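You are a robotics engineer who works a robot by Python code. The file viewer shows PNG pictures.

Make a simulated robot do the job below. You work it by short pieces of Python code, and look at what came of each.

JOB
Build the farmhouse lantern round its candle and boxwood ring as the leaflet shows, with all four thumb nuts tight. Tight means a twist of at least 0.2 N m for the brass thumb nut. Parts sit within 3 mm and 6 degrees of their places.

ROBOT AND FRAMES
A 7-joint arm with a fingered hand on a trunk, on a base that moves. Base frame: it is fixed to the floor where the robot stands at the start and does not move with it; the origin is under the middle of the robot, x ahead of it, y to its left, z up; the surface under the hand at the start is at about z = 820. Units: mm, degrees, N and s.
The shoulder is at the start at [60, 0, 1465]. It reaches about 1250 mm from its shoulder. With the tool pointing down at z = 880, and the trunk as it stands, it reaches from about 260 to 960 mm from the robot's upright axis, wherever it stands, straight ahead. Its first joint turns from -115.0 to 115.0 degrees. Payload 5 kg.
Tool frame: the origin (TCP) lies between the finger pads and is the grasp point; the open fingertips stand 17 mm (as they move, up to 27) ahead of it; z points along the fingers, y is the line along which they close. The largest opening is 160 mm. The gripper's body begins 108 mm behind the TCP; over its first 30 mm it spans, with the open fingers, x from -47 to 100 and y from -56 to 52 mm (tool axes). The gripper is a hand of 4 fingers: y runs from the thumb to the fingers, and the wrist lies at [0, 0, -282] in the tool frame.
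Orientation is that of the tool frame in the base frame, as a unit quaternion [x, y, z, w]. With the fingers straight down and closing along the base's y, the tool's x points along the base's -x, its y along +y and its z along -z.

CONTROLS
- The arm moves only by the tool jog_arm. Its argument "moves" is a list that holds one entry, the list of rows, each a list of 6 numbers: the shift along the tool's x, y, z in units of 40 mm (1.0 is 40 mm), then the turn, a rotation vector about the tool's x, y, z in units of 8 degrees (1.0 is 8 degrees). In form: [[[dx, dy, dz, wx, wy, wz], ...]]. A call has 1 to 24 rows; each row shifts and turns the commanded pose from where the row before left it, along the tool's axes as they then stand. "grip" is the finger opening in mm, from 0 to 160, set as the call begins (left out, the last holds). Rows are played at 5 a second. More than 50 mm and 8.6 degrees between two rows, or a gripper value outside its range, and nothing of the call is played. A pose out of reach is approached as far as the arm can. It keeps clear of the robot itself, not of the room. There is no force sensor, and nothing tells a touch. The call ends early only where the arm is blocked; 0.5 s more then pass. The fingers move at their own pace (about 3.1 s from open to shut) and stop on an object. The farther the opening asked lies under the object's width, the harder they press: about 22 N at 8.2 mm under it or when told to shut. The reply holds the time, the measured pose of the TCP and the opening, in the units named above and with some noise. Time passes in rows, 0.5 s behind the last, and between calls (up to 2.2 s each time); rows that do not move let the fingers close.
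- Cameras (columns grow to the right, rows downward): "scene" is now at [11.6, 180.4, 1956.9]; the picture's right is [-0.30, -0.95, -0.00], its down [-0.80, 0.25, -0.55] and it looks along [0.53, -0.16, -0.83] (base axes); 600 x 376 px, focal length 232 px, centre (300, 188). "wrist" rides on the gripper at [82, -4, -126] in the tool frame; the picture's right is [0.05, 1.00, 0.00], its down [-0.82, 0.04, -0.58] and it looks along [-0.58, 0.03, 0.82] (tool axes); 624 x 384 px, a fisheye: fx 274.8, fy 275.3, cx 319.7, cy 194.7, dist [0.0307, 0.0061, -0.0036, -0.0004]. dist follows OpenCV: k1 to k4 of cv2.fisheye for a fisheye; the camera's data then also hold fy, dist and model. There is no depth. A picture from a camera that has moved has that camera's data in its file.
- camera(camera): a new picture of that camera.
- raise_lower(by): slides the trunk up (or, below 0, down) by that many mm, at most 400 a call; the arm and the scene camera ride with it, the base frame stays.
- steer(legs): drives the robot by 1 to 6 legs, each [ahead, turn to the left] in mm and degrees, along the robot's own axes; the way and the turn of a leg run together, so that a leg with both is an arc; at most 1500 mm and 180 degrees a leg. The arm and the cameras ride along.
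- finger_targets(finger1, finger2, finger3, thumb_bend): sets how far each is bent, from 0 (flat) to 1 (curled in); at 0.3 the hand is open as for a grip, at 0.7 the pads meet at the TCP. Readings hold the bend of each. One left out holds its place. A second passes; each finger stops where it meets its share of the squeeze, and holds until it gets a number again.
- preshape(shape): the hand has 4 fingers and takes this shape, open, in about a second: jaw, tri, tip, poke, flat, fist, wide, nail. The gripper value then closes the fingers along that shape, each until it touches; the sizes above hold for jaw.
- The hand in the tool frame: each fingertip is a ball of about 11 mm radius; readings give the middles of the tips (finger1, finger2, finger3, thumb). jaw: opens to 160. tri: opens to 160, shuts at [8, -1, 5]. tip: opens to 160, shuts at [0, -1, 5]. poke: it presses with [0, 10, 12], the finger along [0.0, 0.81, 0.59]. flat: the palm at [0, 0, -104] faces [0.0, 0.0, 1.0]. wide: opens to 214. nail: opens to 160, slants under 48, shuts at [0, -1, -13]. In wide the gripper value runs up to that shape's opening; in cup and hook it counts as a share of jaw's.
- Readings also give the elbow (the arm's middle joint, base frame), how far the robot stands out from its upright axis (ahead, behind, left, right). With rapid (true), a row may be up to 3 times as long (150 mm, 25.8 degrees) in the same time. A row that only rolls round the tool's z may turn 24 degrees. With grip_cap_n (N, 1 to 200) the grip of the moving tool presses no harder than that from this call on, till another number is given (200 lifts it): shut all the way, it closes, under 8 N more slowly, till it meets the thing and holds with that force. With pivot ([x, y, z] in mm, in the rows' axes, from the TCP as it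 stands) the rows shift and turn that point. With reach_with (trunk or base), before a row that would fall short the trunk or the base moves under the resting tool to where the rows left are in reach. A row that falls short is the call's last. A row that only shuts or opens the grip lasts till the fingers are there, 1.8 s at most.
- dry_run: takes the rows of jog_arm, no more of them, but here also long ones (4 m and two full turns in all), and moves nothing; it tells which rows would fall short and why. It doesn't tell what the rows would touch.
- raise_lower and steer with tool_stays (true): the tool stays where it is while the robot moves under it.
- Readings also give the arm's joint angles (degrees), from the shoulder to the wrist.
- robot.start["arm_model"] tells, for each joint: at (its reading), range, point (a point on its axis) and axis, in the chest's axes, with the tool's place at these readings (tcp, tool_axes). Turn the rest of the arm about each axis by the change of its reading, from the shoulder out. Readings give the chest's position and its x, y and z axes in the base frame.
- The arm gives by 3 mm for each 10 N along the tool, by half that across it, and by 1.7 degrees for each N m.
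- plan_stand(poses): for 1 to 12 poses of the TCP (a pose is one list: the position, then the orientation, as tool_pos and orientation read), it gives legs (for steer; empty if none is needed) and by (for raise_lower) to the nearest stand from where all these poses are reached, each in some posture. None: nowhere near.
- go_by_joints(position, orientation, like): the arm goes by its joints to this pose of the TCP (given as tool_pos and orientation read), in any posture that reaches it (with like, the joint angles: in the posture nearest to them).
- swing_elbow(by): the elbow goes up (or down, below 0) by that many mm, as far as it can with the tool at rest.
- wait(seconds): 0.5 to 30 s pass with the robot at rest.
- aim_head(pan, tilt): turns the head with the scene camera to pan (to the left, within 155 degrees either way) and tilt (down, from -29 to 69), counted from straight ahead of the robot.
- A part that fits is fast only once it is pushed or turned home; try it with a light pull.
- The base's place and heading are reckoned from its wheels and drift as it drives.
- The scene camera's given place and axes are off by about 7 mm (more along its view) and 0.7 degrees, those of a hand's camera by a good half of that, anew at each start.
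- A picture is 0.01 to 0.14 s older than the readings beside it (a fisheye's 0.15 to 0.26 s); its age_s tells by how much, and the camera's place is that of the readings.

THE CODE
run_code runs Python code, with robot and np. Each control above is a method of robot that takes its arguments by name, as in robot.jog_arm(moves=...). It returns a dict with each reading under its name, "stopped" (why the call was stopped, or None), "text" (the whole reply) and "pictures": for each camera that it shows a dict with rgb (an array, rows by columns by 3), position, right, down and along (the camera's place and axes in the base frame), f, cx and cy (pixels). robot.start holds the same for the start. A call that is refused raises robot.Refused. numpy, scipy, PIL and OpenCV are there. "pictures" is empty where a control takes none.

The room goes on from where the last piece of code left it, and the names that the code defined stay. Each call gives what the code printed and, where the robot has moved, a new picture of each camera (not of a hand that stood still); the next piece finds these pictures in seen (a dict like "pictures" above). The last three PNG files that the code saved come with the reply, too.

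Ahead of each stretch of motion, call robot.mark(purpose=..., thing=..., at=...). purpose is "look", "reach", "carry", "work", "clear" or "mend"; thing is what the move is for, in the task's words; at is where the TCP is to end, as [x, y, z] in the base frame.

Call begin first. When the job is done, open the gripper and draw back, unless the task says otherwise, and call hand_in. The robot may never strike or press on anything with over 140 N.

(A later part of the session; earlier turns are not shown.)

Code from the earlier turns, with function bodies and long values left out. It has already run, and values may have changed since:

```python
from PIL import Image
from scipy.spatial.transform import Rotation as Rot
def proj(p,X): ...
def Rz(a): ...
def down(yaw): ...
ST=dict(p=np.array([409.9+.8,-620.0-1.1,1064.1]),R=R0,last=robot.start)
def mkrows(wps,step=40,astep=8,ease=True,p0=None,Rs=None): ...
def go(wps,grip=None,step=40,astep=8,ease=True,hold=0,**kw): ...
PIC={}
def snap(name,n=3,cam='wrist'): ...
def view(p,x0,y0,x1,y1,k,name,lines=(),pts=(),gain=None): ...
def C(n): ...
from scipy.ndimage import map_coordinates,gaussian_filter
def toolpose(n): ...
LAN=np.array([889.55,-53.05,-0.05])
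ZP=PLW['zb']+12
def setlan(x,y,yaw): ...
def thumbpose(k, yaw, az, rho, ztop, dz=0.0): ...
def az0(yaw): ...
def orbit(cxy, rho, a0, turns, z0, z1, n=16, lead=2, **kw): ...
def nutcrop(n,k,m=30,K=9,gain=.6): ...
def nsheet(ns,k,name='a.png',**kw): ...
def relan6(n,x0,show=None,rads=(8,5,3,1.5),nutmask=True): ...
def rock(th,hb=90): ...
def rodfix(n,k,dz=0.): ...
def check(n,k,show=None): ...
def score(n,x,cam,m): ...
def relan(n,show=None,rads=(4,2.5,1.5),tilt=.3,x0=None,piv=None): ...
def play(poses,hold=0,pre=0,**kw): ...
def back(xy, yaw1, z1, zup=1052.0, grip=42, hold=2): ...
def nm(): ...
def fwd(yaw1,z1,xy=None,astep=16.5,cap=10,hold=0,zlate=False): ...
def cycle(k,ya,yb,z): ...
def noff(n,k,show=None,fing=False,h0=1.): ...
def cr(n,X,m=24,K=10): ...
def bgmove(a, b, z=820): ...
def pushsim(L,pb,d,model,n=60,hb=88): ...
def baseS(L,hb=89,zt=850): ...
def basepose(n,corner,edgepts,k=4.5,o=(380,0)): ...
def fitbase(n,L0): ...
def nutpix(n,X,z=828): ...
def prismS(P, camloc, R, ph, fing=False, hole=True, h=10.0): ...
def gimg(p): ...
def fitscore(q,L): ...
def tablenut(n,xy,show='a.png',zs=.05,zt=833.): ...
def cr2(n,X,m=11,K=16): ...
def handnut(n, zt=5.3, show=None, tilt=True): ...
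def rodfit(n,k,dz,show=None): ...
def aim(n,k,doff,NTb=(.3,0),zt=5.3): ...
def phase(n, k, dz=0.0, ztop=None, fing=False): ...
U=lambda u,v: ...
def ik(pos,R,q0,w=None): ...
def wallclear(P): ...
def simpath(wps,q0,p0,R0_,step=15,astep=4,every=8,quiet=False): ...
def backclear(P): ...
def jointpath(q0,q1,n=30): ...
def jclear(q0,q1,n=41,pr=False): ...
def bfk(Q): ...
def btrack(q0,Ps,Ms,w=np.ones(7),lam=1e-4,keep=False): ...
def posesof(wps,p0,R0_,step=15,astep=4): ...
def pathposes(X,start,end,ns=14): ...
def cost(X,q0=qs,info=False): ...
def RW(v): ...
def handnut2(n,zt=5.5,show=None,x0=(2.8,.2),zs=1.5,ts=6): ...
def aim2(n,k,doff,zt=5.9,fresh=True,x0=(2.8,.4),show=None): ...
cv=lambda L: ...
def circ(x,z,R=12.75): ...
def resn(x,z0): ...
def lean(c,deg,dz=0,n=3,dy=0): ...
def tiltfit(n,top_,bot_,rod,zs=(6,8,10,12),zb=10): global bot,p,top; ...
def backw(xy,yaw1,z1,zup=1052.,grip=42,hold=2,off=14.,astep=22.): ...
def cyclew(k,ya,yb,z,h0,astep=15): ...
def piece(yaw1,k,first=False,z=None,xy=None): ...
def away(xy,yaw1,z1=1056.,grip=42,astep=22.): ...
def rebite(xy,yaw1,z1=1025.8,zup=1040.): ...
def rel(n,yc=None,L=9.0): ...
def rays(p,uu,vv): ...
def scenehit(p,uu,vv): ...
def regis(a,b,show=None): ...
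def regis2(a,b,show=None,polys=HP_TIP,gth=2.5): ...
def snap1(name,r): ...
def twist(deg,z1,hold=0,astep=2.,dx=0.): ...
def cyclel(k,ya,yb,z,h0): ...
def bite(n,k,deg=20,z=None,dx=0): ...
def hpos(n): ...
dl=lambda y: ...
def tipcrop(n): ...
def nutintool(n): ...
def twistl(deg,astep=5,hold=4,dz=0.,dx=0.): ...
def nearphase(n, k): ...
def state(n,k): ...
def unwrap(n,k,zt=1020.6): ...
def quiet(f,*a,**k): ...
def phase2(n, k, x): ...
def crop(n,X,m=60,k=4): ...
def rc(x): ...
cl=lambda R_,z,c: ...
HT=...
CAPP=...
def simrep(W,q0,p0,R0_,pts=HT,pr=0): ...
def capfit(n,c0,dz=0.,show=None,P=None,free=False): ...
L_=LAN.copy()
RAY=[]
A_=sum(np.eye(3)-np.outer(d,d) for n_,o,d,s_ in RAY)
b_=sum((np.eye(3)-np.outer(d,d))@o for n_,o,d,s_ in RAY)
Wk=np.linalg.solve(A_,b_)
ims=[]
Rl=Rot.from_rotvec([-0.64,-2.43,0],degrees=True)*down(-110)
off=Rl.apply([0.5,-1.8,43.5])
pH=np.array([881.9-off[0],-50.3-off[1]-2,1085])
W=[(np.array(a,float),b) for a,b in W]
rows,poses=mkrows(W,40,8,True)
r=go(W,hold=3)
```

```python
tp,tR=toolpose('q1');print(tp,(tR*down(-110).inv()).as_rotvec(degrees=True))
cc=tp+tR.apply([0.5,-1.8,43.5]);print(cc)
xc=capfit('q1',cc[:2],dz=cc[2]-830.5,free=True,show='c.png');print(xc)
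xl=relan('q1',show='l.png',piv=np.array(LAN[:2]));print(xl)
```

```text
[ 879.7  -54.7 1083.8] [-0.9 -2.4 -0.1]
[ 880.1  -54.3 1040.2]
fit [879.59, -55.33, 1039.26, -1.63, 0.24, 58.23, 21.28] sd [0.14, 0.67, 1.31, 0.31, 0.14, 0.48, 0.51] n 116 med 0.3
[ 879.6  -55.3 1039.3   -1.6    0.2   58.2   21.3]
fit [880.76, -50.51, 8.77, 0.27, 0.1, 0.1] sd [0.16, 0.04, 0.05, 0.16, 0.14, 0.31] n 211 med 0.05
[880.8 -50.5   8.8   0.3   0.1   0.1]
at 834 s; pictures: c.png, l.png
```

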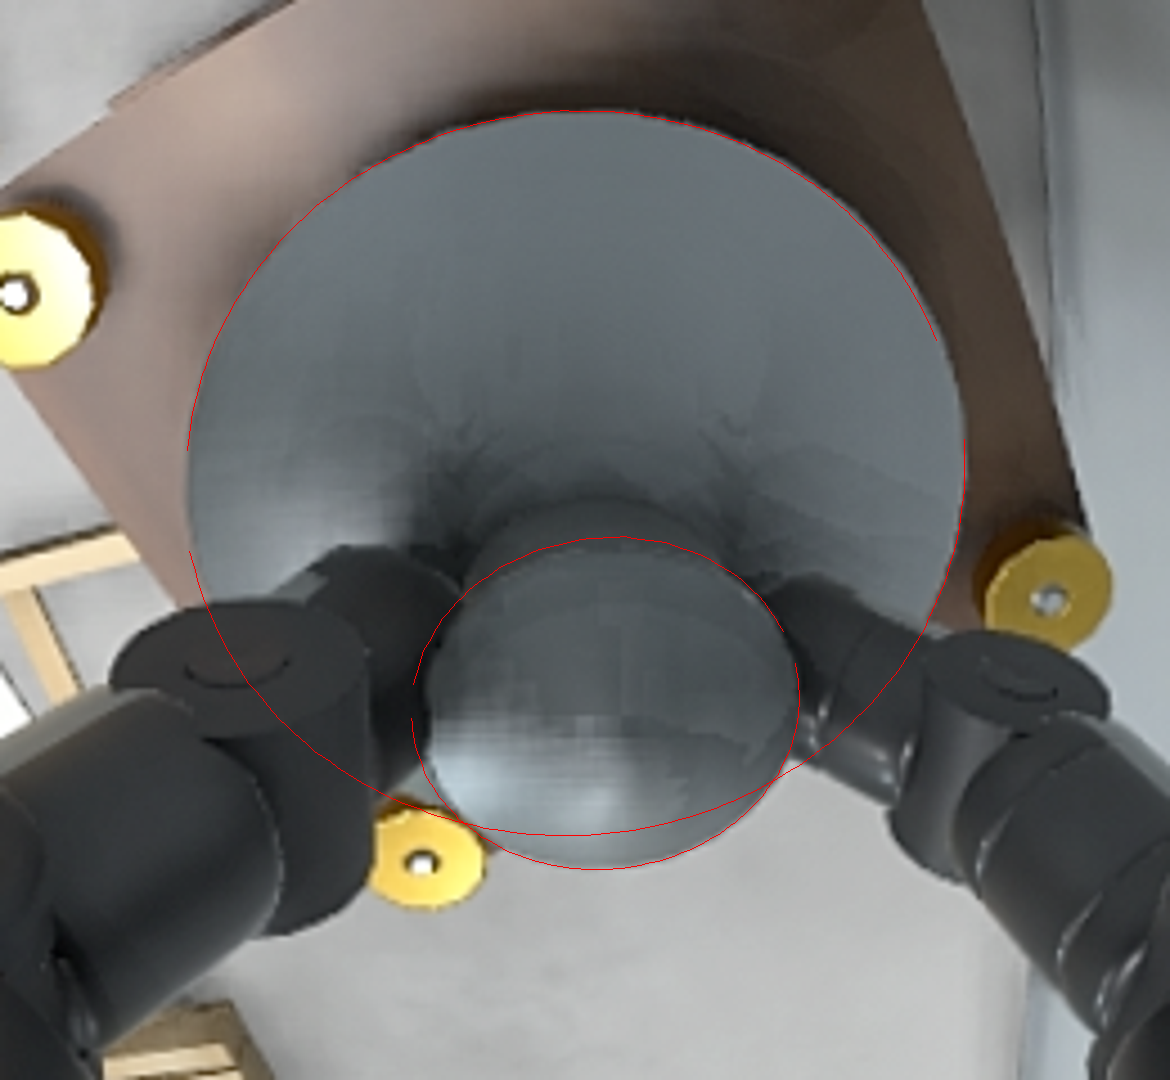

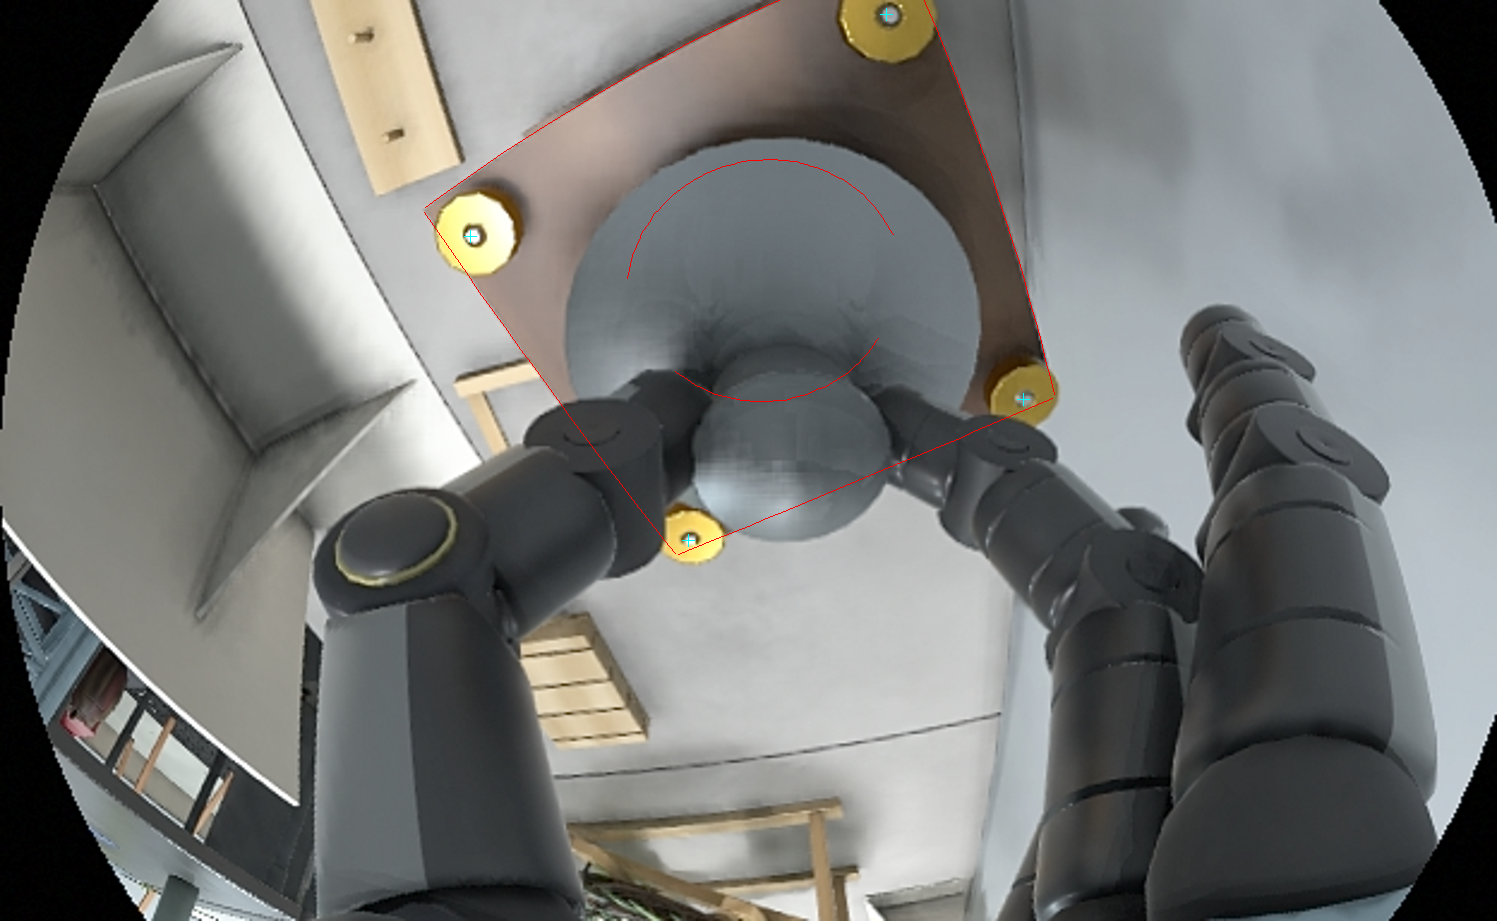

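```python
r=go([(ST['p']+[1.0,4.3,-17],None)],step=8,hold=3)
snap('q2',4)
tp,tR=toolpose('q2');print(tp,(tR*down(-110).inv()).as_rotvec(degrees=True))
cc=tp+tR.apply([0.5,-1.8,43.5]);print(cc)
xc=capfit('q2',cc[:2],dz=cc[2]-830.5,free=True,show='c.png');print(xc)
xl=relan('q2',show='l.png',piv=np.array(LAN[:2]));print(xl)
```

```text
t 835.3 pos [881.7, -49.5, 1066.9] err [-0.9 -0.9 -1.1] rot err [-0.1  0.1 -0.2] w 31.5 q [38.7, 65.5, 48.7, 102.0, -70.8, 46.6, 67.6] stop None
[ 884.5  -48.7 1066.6] [-0.9 -2.4  0.1]
[ 884.9  -48.3 1023. ]
fit [884.42, -49.24, 1022.74, -0.9, 0.61, 58.02, 20.4] sd [0.1, 0.41, 0.75, 0.27, 0.12, 0.29, 0.22] n 108 med 0.25
[ 884.4  -49.2 1022.7   -0.9    0.6   58.    20.4]
fit [880.23, -50.57, 8.62, -0.07, 0.05, -0.02] sd [0.1, 0.03, 0.04, 0.1, 0.07, 0.19] n 277 med 0.05
[880.2 -50.6   8.6  -0.1   0.1  -0. ]
at 835 s; pictures: scene, wrist, c.png, l.png
```

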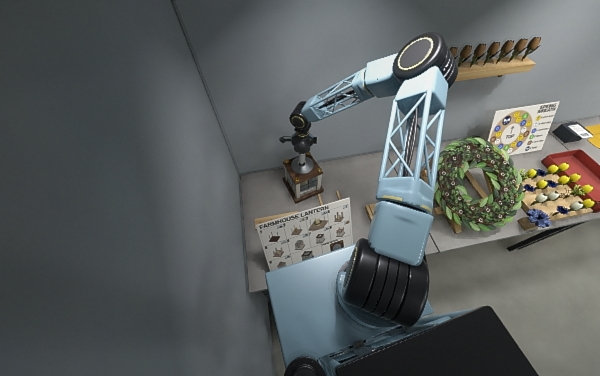

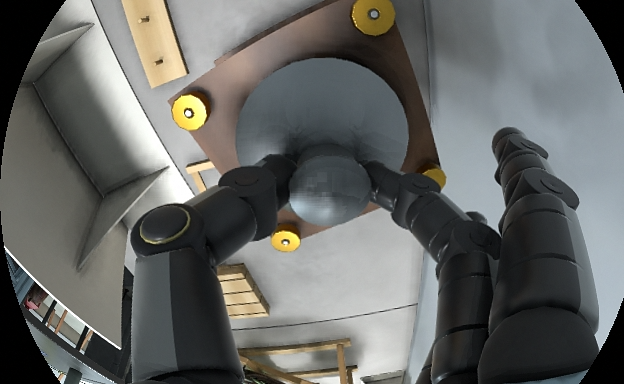

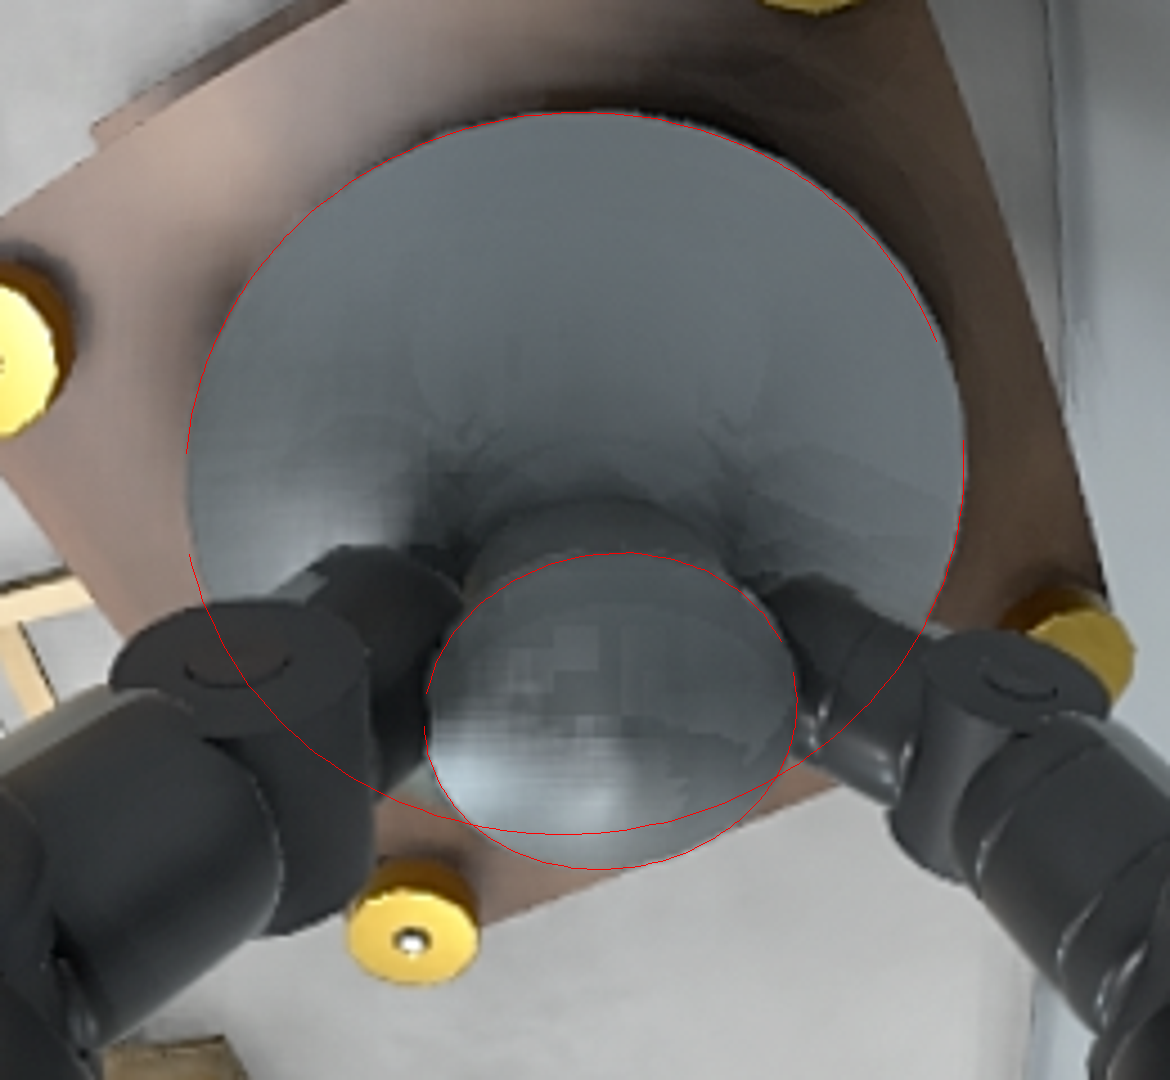

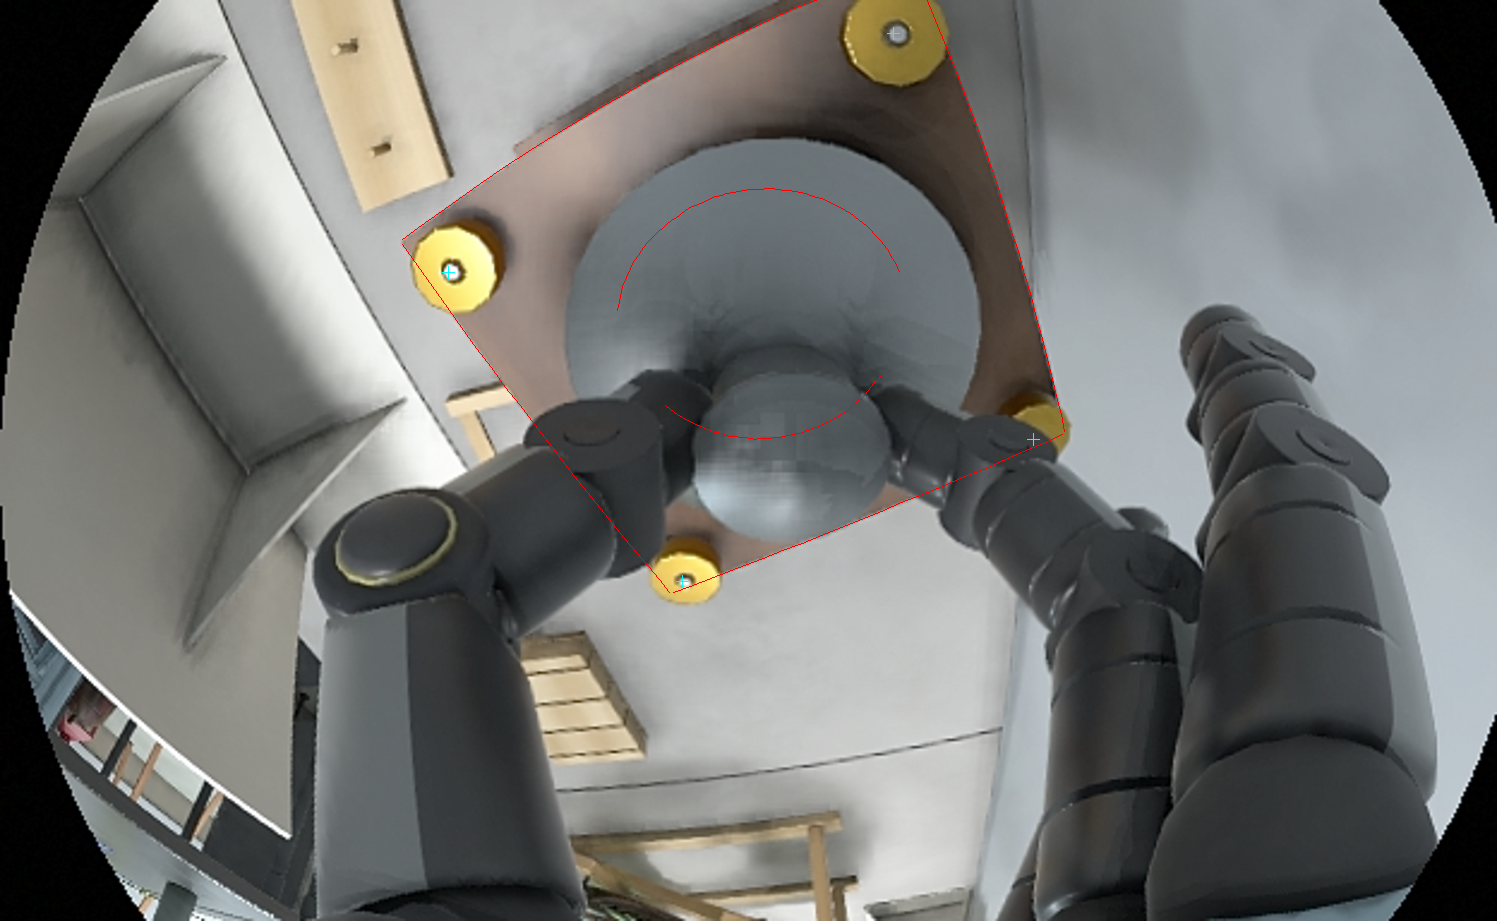

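```python
def chk(n,sh=False):
    snap(n,4)
    tp,tR=toolpose(n);cc=tp+tR.apply([0.5,-1.8,43.5])
    xc=capfit(n,cc[:2],dz=cc[2]-830.5,free=True,show='c.png' if sh else None)
    xl=relan(n,show='l.png' if sh else None,piv=np.array(LAN[:2]))
    print('tool',tp,(tR*down(-110).inv()).as_rotvec(degrees=True),'cc-lan',cc[:2]-xl[:2],'fit-lan',xc[:2]-xl[:2],'z over plate',cc[2]-ZP-xl[3],xc[2]-ZP-xl[3])
    return xc,xl
r=go([(ST['p']+[-3.5,-1.4,-2],None)],step=8,hold=3)
xc,xl=chk('q3')
```

```text
t 836.6 pos [878.4, -50.7, 1064.9] err [-0.7 -0.7 -1.1] rot err [-0.1  0.1 -0.2] w 31.5 q [38.9, 65.3, 48.4, 102.6, -71.1, 46.1, 68.0] stop None
fit [879.38, -51.08, 1019.81, -0.24, 0.48, 58.16, 20.37] sd [0.12, 0.48, 0.87, 0.29, 0.15, 0.34, 0.26] n 102 med 0.3
fit [880.39, -51.58, 8.66, -1.56, 0.14, -0.08] sd [0.11, 0.03, 0.04, 0.1, 0.06, 0.19] n 265 med 0.05
tool [ 879.5  -50.4 1064. ] [-0.9 -2.4 -0.3] cc-lan [-0.6  1.6] fit-lan [-1.   0.5] z over plate 14.415994937246495 13.763085121056491
at 837 s; pictures: scene, wrist
```

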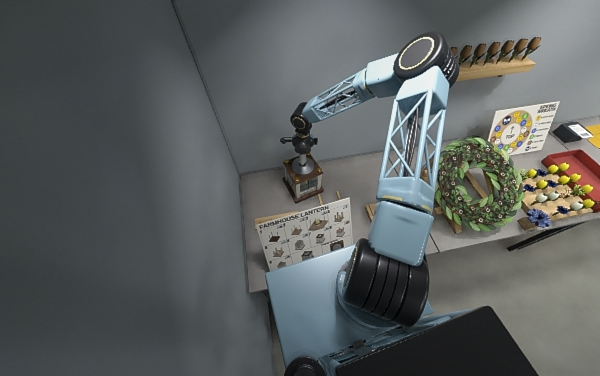

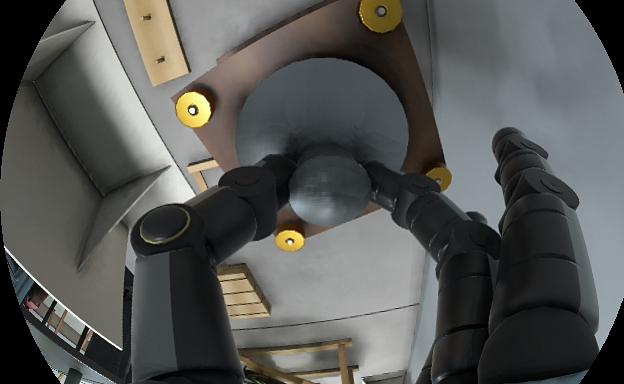

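```python
p0=ST['p'].copy();R_=ST['R']
poses=[(p0+[0.6,-0.8,-2],R_)]+[(p0+[0.6,-0.8,-z],R_) for z in (4,6,8.5,11,13)]
r=play(poses,hold=3)
xc,xl=chk('q4',True)
```

```text
t 838.4 pos [877.9, -51.5, 1055.5] err [-1.8 -0.7  2.5] rot err [-0.2  0.  -0.3] w 28.5 q [38.3, 66.1, 47.5, 102.1, -71.6, 45.3, 68.2] stop None
  elbow [598.1, -266.3, 1641.0] tips [[30.0, 99.3, 2.7], [0.2, 21.6, 4.7], [-29.5, 94.9, 4.0], [0.1, -25.4, 2.7]]
fit [880.68, -49.09, 1011.27, -0.14, 0.33, 58.12, 20.39] sd [0.09, 0.42, 0.8, 0.33, 0.14, 0.31, 0.24] n 141 med 0.31
fit [880.95, -49.65, 8.69, -0.56, 0.07, -0.01] sd [0.1, 0.03, 0.04, 0.08, 0.06, 0.17] n 290 med 0.05
tool [ 880.5  -48.8 1055. ] [-1.  -2.5 -0.2] cc-lan [-0.   1.2] fit-lan [-0.3  0.6] z over plate 4.374070232039499 4.222907561200528
at 838 s; pictures: scene, wrist, c.png, l.png
```

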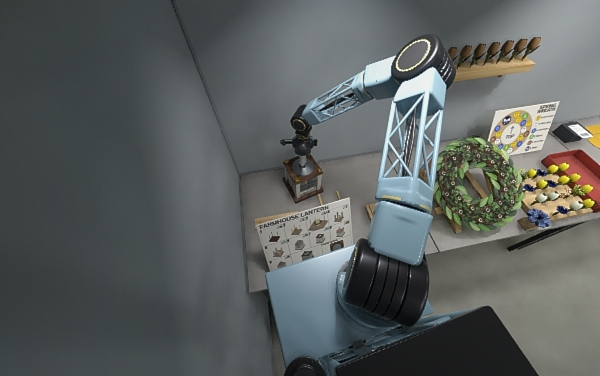

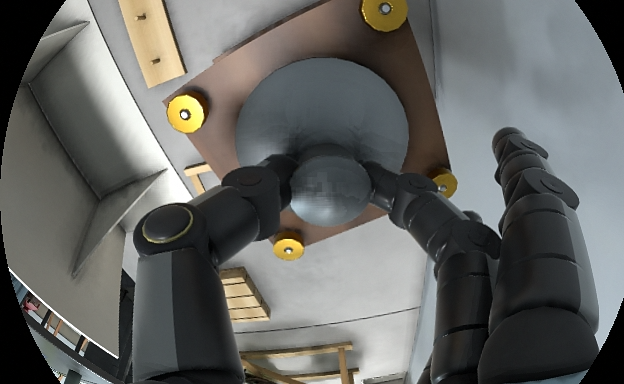

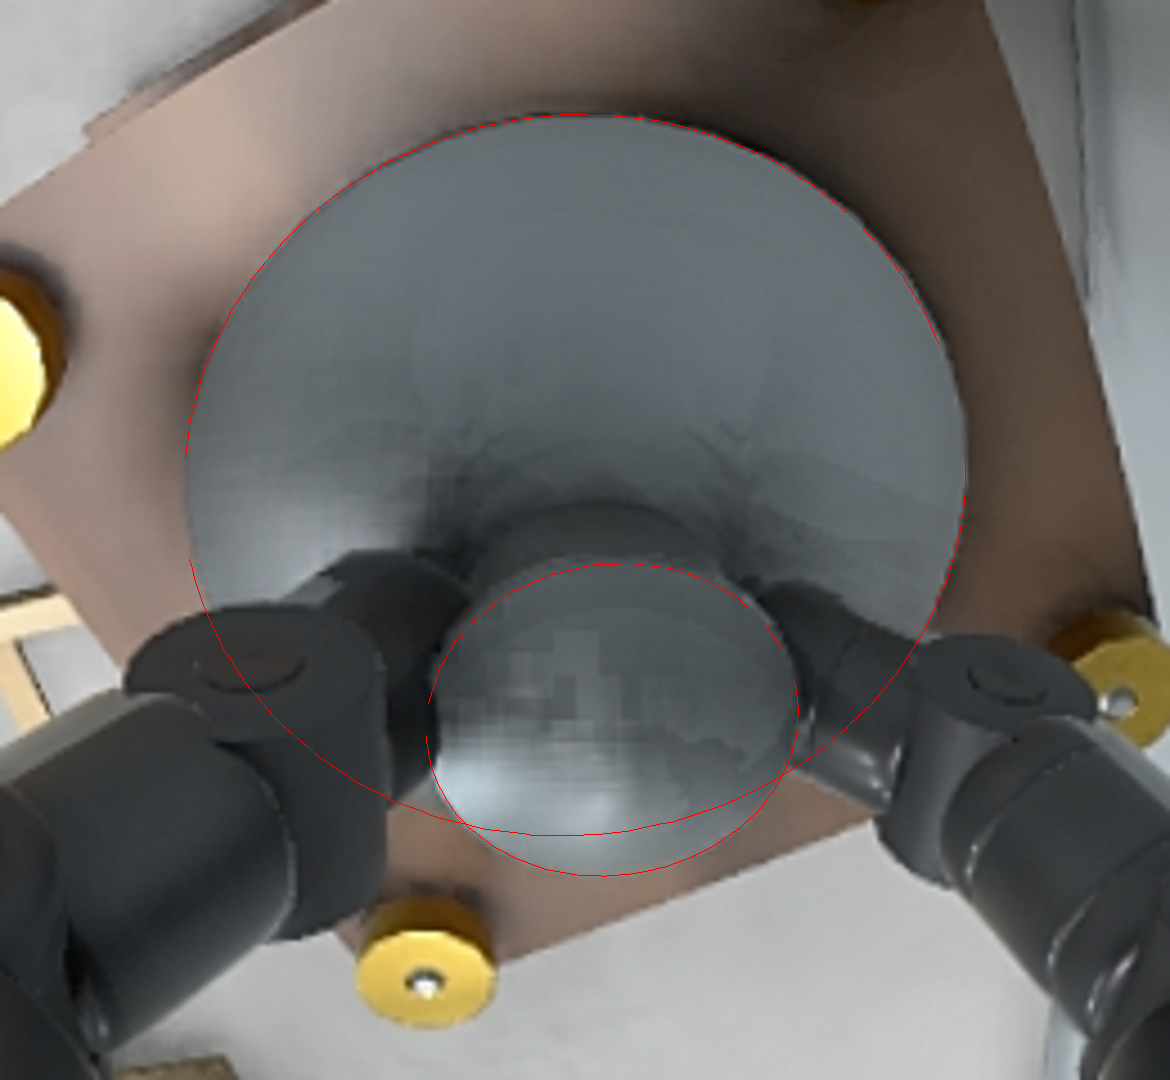

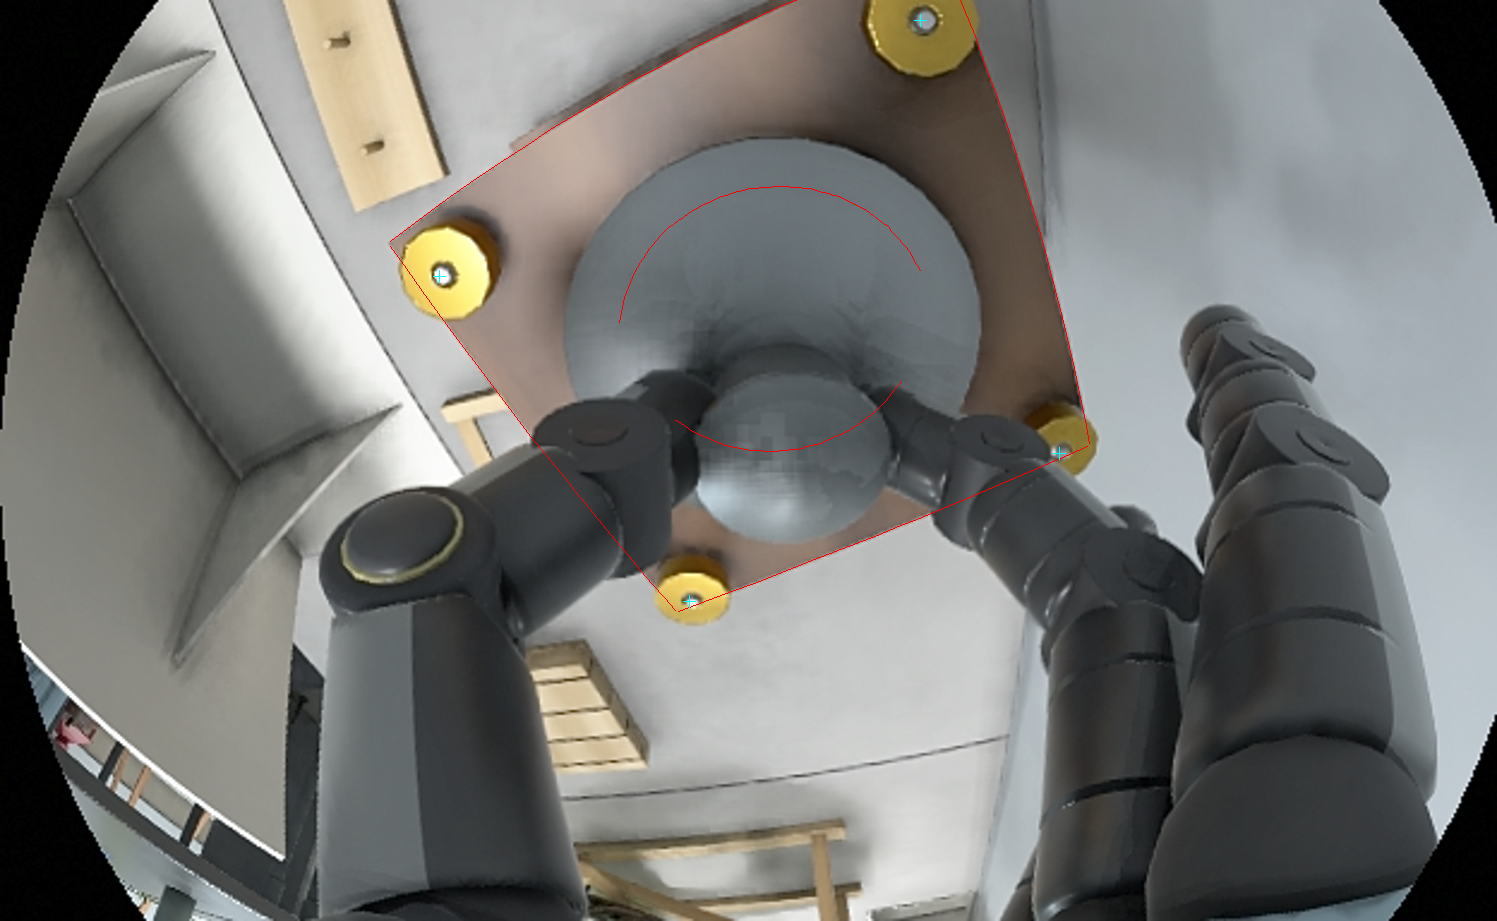

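```python
robot.mark(purpose='work',thing='metal cap',at=[879,-51,1054])
p0=ST['p'].copy()
r=play([(p0+[0,0,-2],R_),(p0+[0,0,-4],R_)],hold=3)
xc,xl=chk('q5',True)
print(list(PIC.keys())[:40])
```

```text
t 839.5 pos [879.3, -50.6, 1052.2] err [-0.4  0.2  3.2] rot err [-0.2 -0.1 -0.2] w 28.8 q [38.1, 66.1, 47.3, 102.1, -71.8, 45.1, 68.4] stop None
  elbow [597.9, -264.9, 1640.3] tips [[30.0, 99.3, 2.7], [0.2, 21.6, 4.7], [-29.5, 94.9, 4.0], [0.1, -25.4, 2.7]]
fit [880.08, -50.22, 1009.15, 2.18, -0.55, 58.36, 20.12] sd [0.1, 0.5, 0.96, 0.28, 0.13, 0.38, 0.32] n 137 med 0.23
fit [880.21, -48.78, 8.64, -0.16, 0.06, -0.03] sd [0.1, 0.03, 0.03, 0.08, 0.05, 0.17] n 297 med 0.05
tool [ 880.   -49.6 1053.5] [-1.  -2.7 -0.1] cc-lan [ 0.3 -0.5] fit-lan [-0.1 -1.4] z over plate 2.470031423563986 1.6966998014774701
['l1', 'l2', 's1', 'o1', 'c1', 'c2', 'c3', 'c4', 's2', 'c5', 'c6', 'c7', 'c8', 'c9', 'c10', 'c11', 'r1', 'r2', 'r3', 'r4', 'r5', 'r6', 'r7', 'r8', 'r9', 'p1', 'p2', 'p3', 'p4', 'p5', 'p6', 'p7', 'p8', 'p9', 'p10', 'p11', 'p12', 'p13', 'q1', 'q2']
at 840 s; pictures: scene, wrist, c.png, l.png
```

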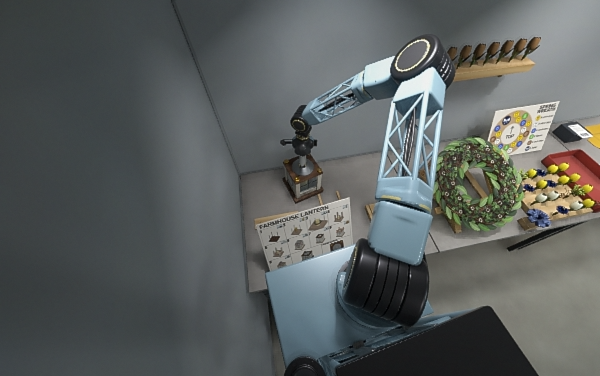

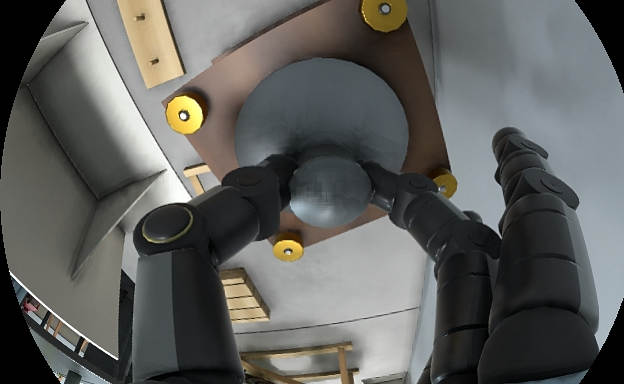

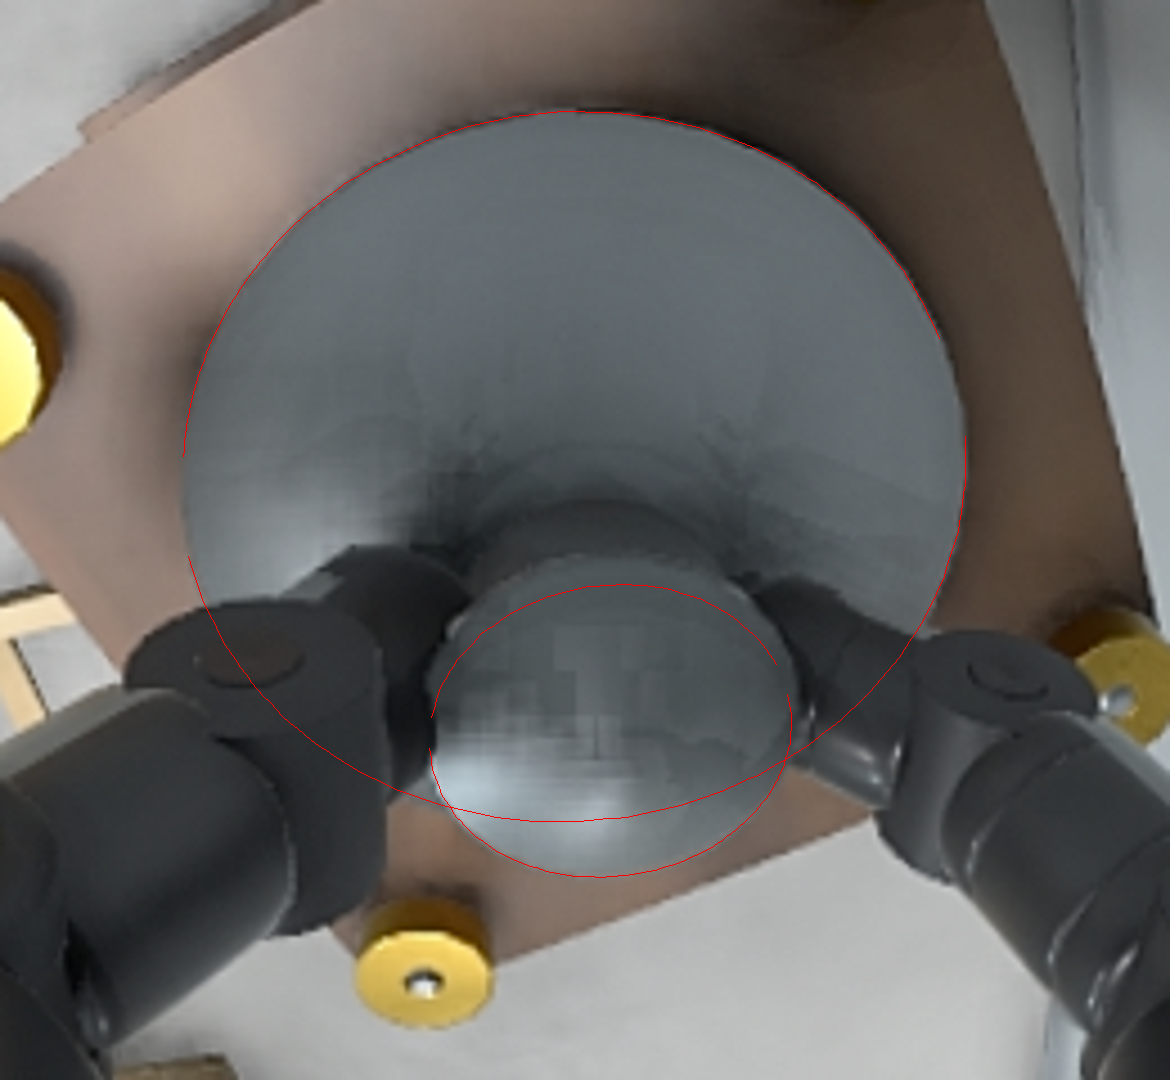

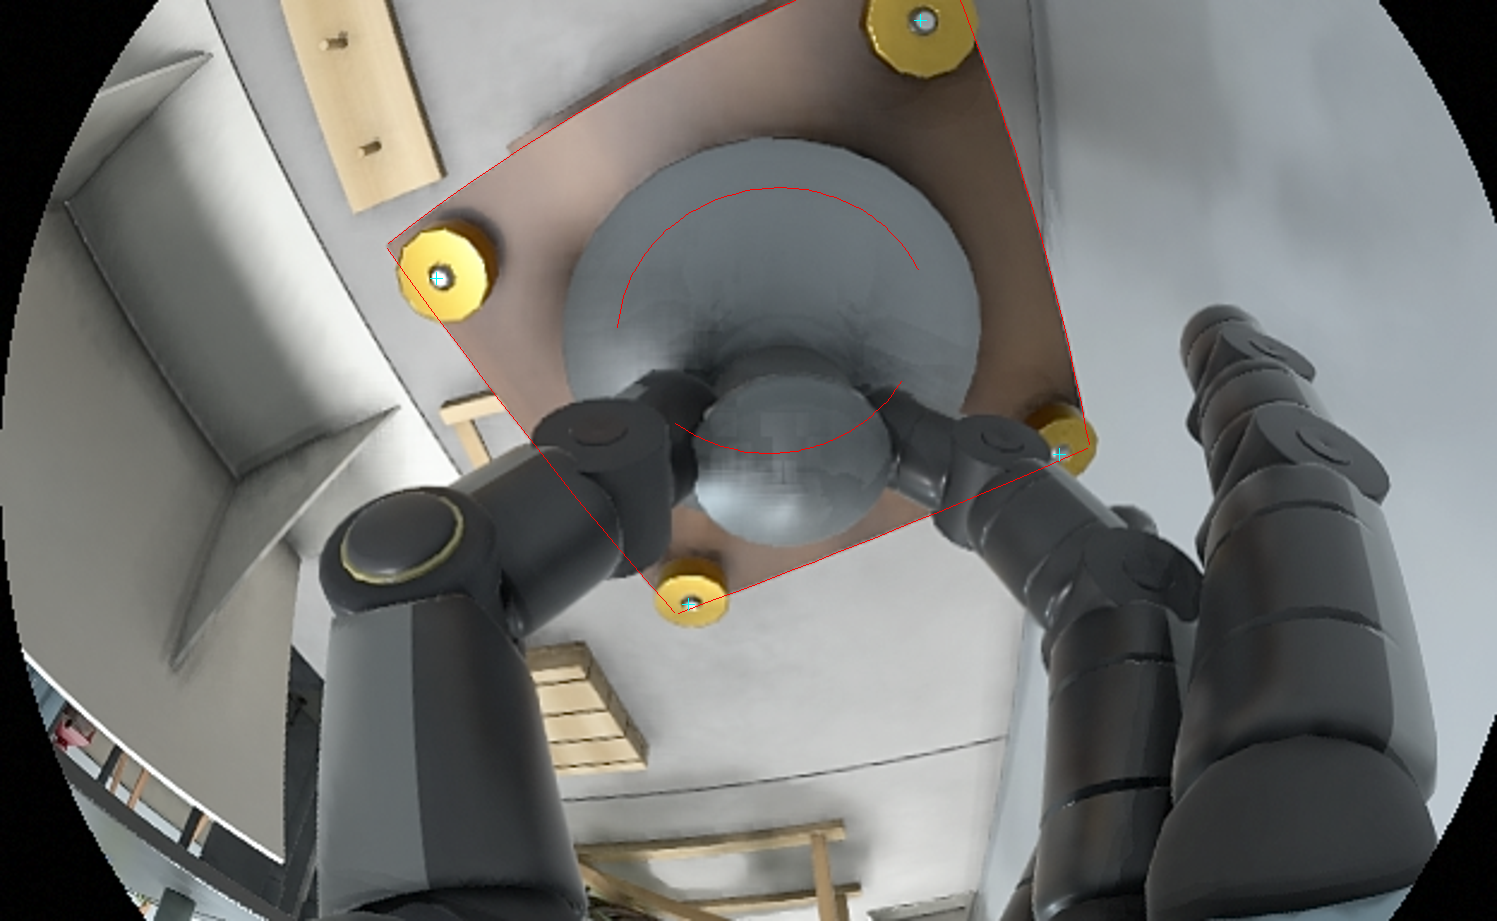

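```python
from PIL import Image
for n in('l1','l2'):
    print(n,PIC[n]['rgb'].shape,PIC[n]['position'])
    Image.fromarray(PIC[n]['rgb']).resize((PIC[n]['rgb'].shape[1]*3,PIC[n]['rgb'].shape[0]*3),Image.LANCZOS).save(n+'.png')
```

```text
l1 (384, 624, 3) [ 334.7  -72.2 1145. ]
l2 (384, 624, 3) [ 366.4  127.9 1167.6]
at 840 s; pictures: l1.png, l2.png
```

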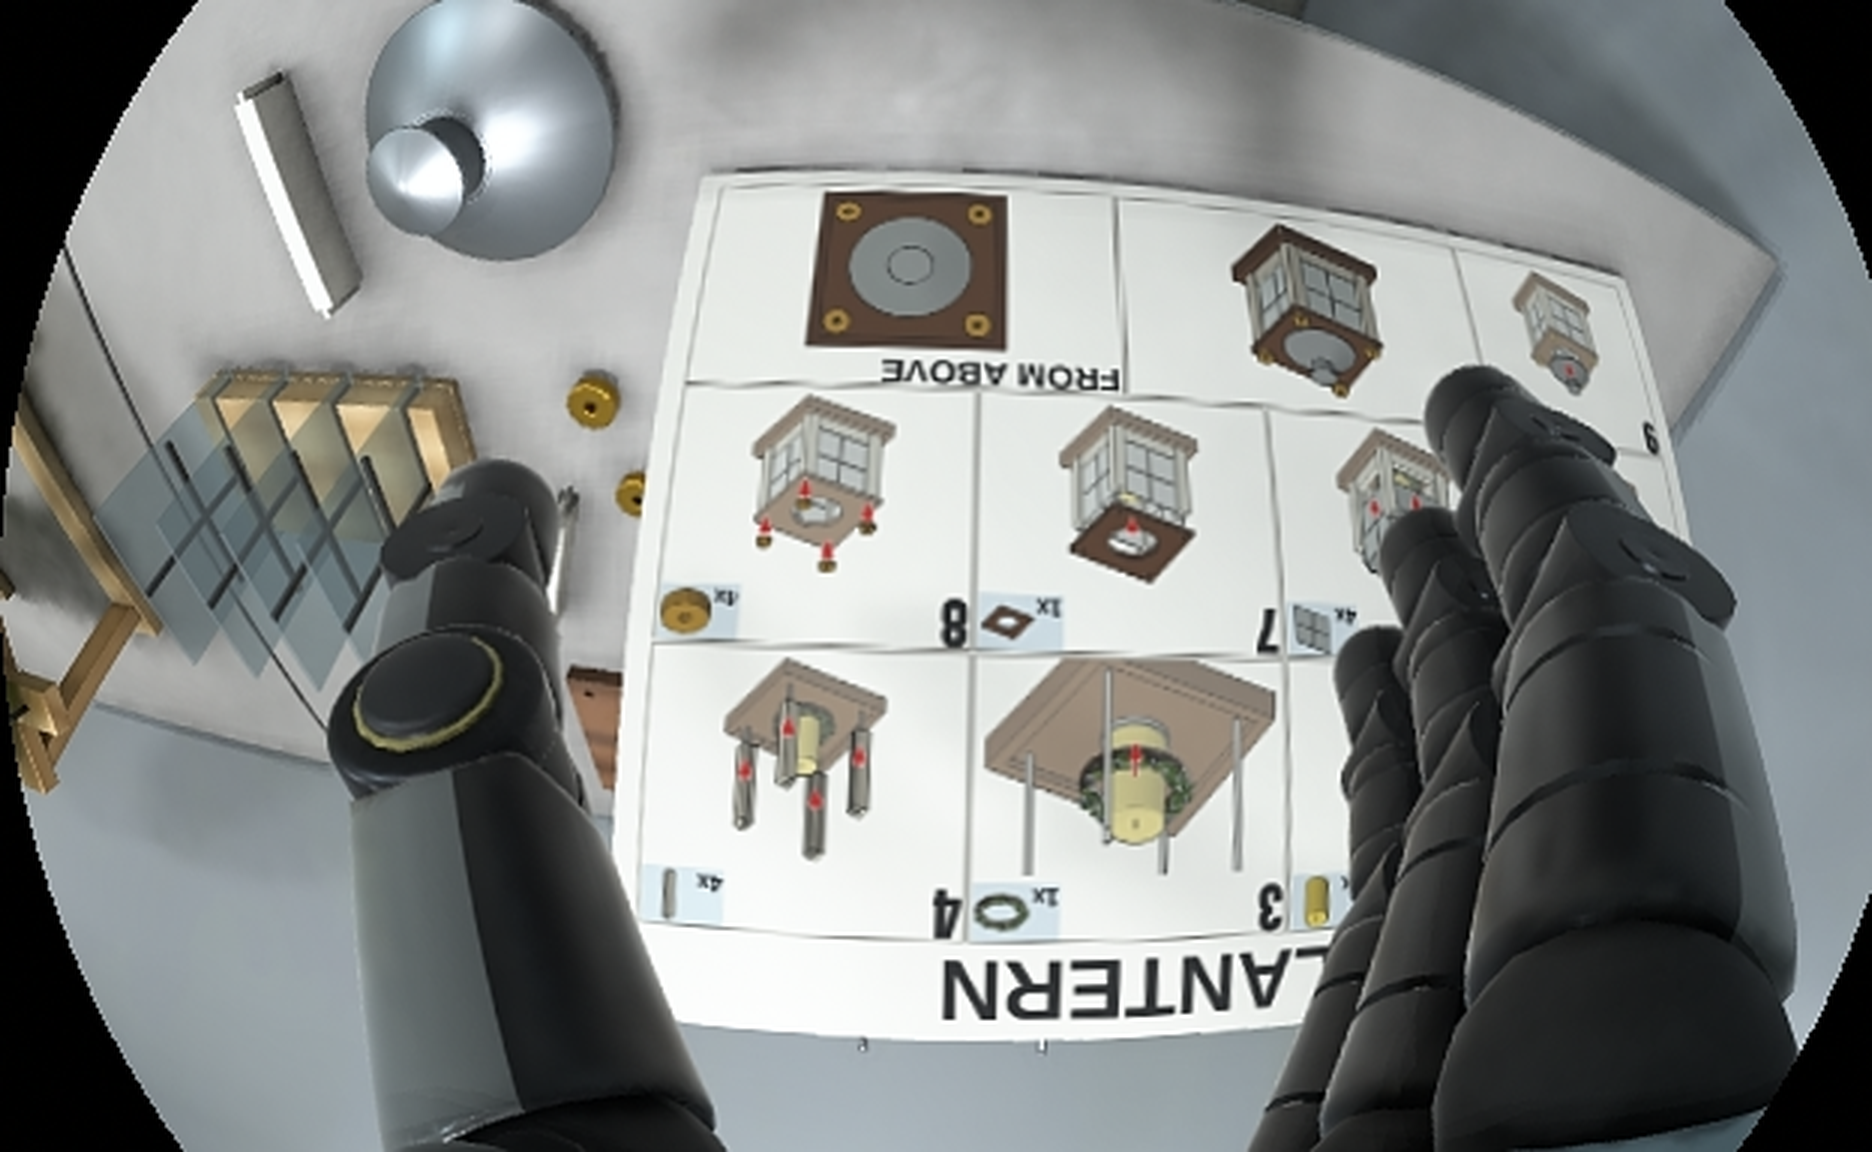

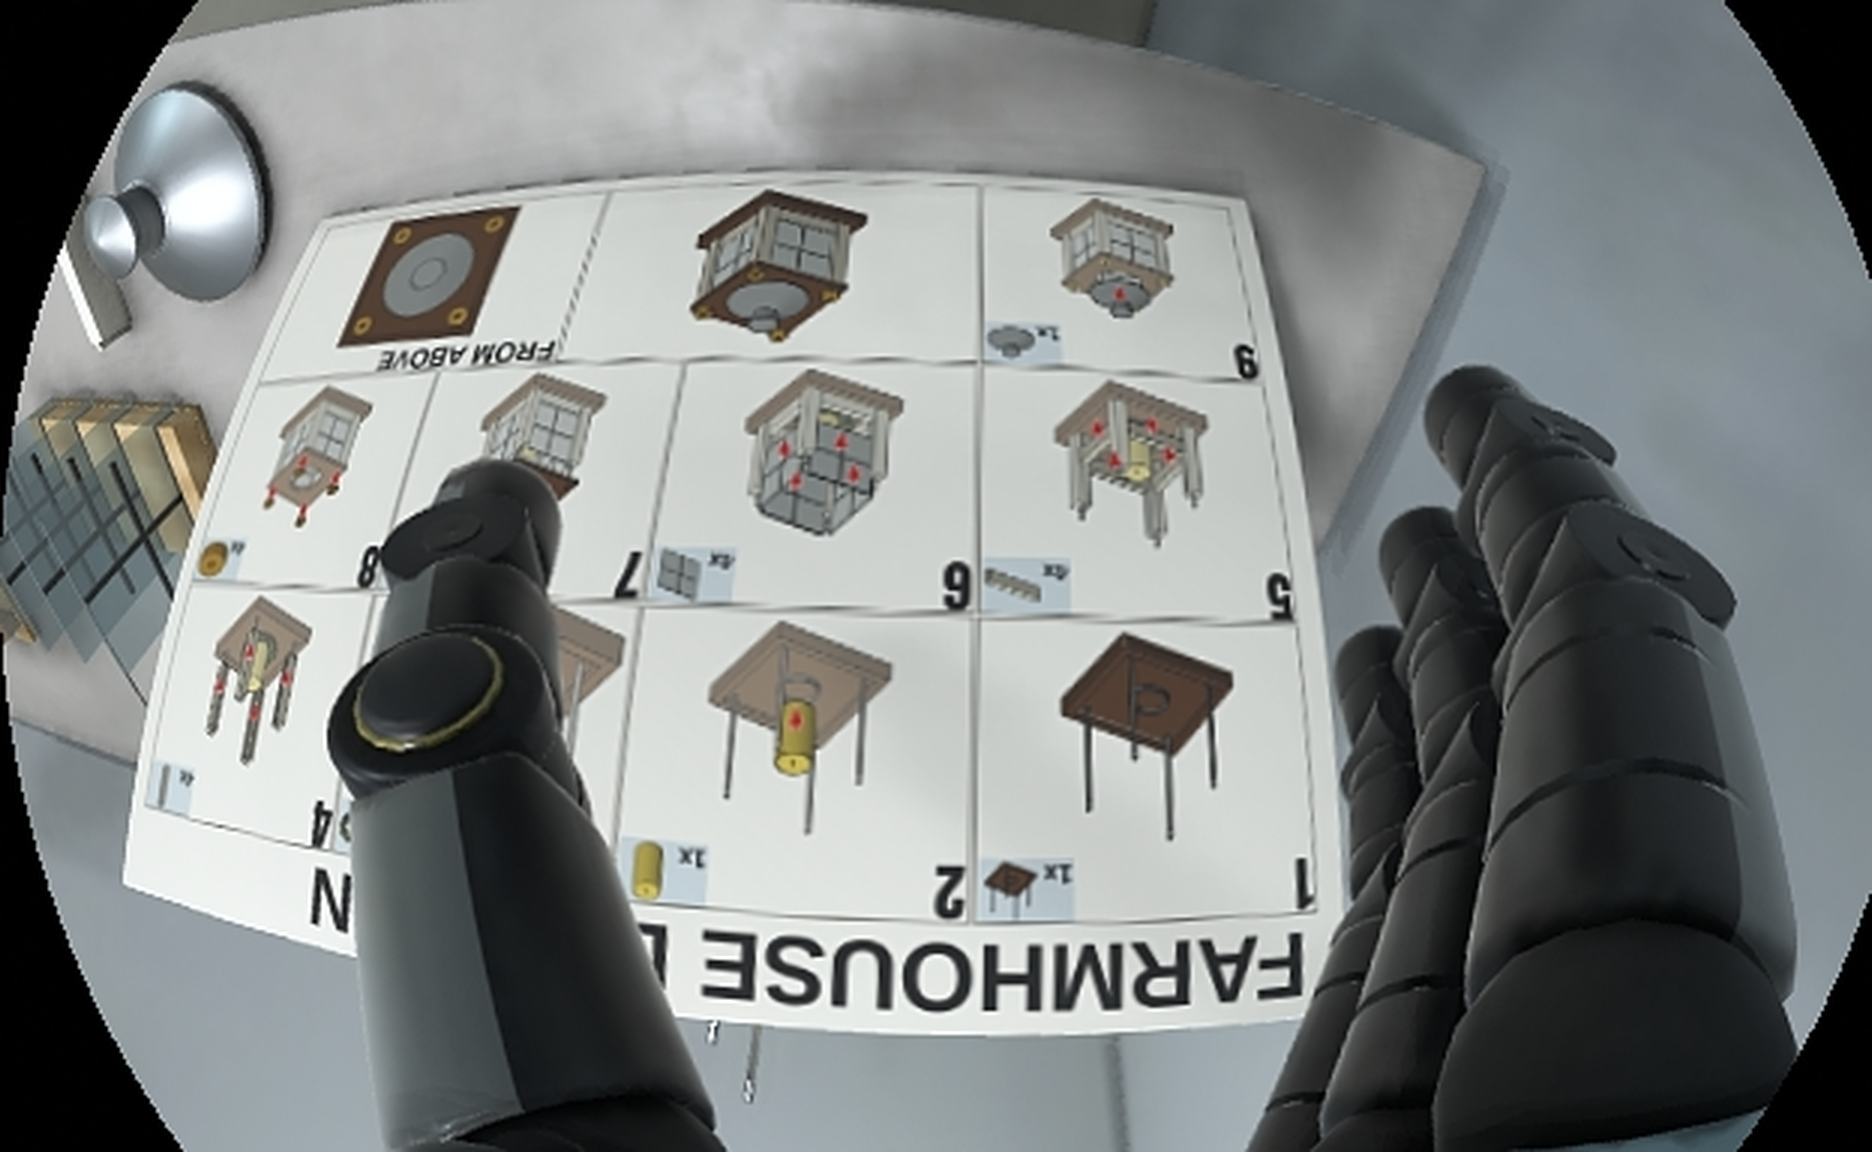

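```python
p0=ST['p'].copy()
robot.mark(purpose='clear',thing='metal cap',at=[float(p0[0]),float(p0[1]),1125])
poses=[(p0+[0,0,z],R_) for z in (4,6,6,6,7,12,22,38,56,70,76)]
r=play(poses,hold=3,grip=85)
snap('q6',5)
xl=relan('q6',show='l.png',piv=np.array(LAN[:2]));print(xl)
xc=capfit('q6',xl[:2],dz=ZP+xl[3]+2.5-830.5,free=True,show='c.png');print(xc, xc[:2]-xl[:2], xc[2]-ZP-xl[3])
```

```text
t 842.4 pos [878.9, -50.3, 1124.9] err [-0.8  0.5 -0.1] rot err [-0.1  0.1 -0.4] w 83.8 q [40.9, 61.0, 52.3, 103.8, -66.5, 49.4, 65.3] stop None
  elbow [574.0, -267.1, 1682.1] tips [[30.1, 125.0, -15.2], [0.3, 52.2, 5.7], [-30.1, 125.1, -15.4], [-0.2, -55.4, 3.7]]
fit [880.34, -49.83, 8.61, -1.22, 0.16, 0.06] sd [0.08, 0.04, 0.05, 0.11, 0.1, 0.16] n 288 med 0.05
[880.3 -49.8   8.6  -1.2   0.2   0.1]
fit [879.26, -50.69, 1009.0, -0.28, -0.36, 57.9, 20.85] sd [0.09, 0.39, 1.09, 0.13, 0.1, 0.28, 0.15] n 184 med 0.22
[ 879.3  -50.7 1009.    -0.3   -0.4   57.9   20.8] [-1.1 -0.9] 2.6110484471970956
at 842 s; pictures: scene, wrist, l.png, c.png
```

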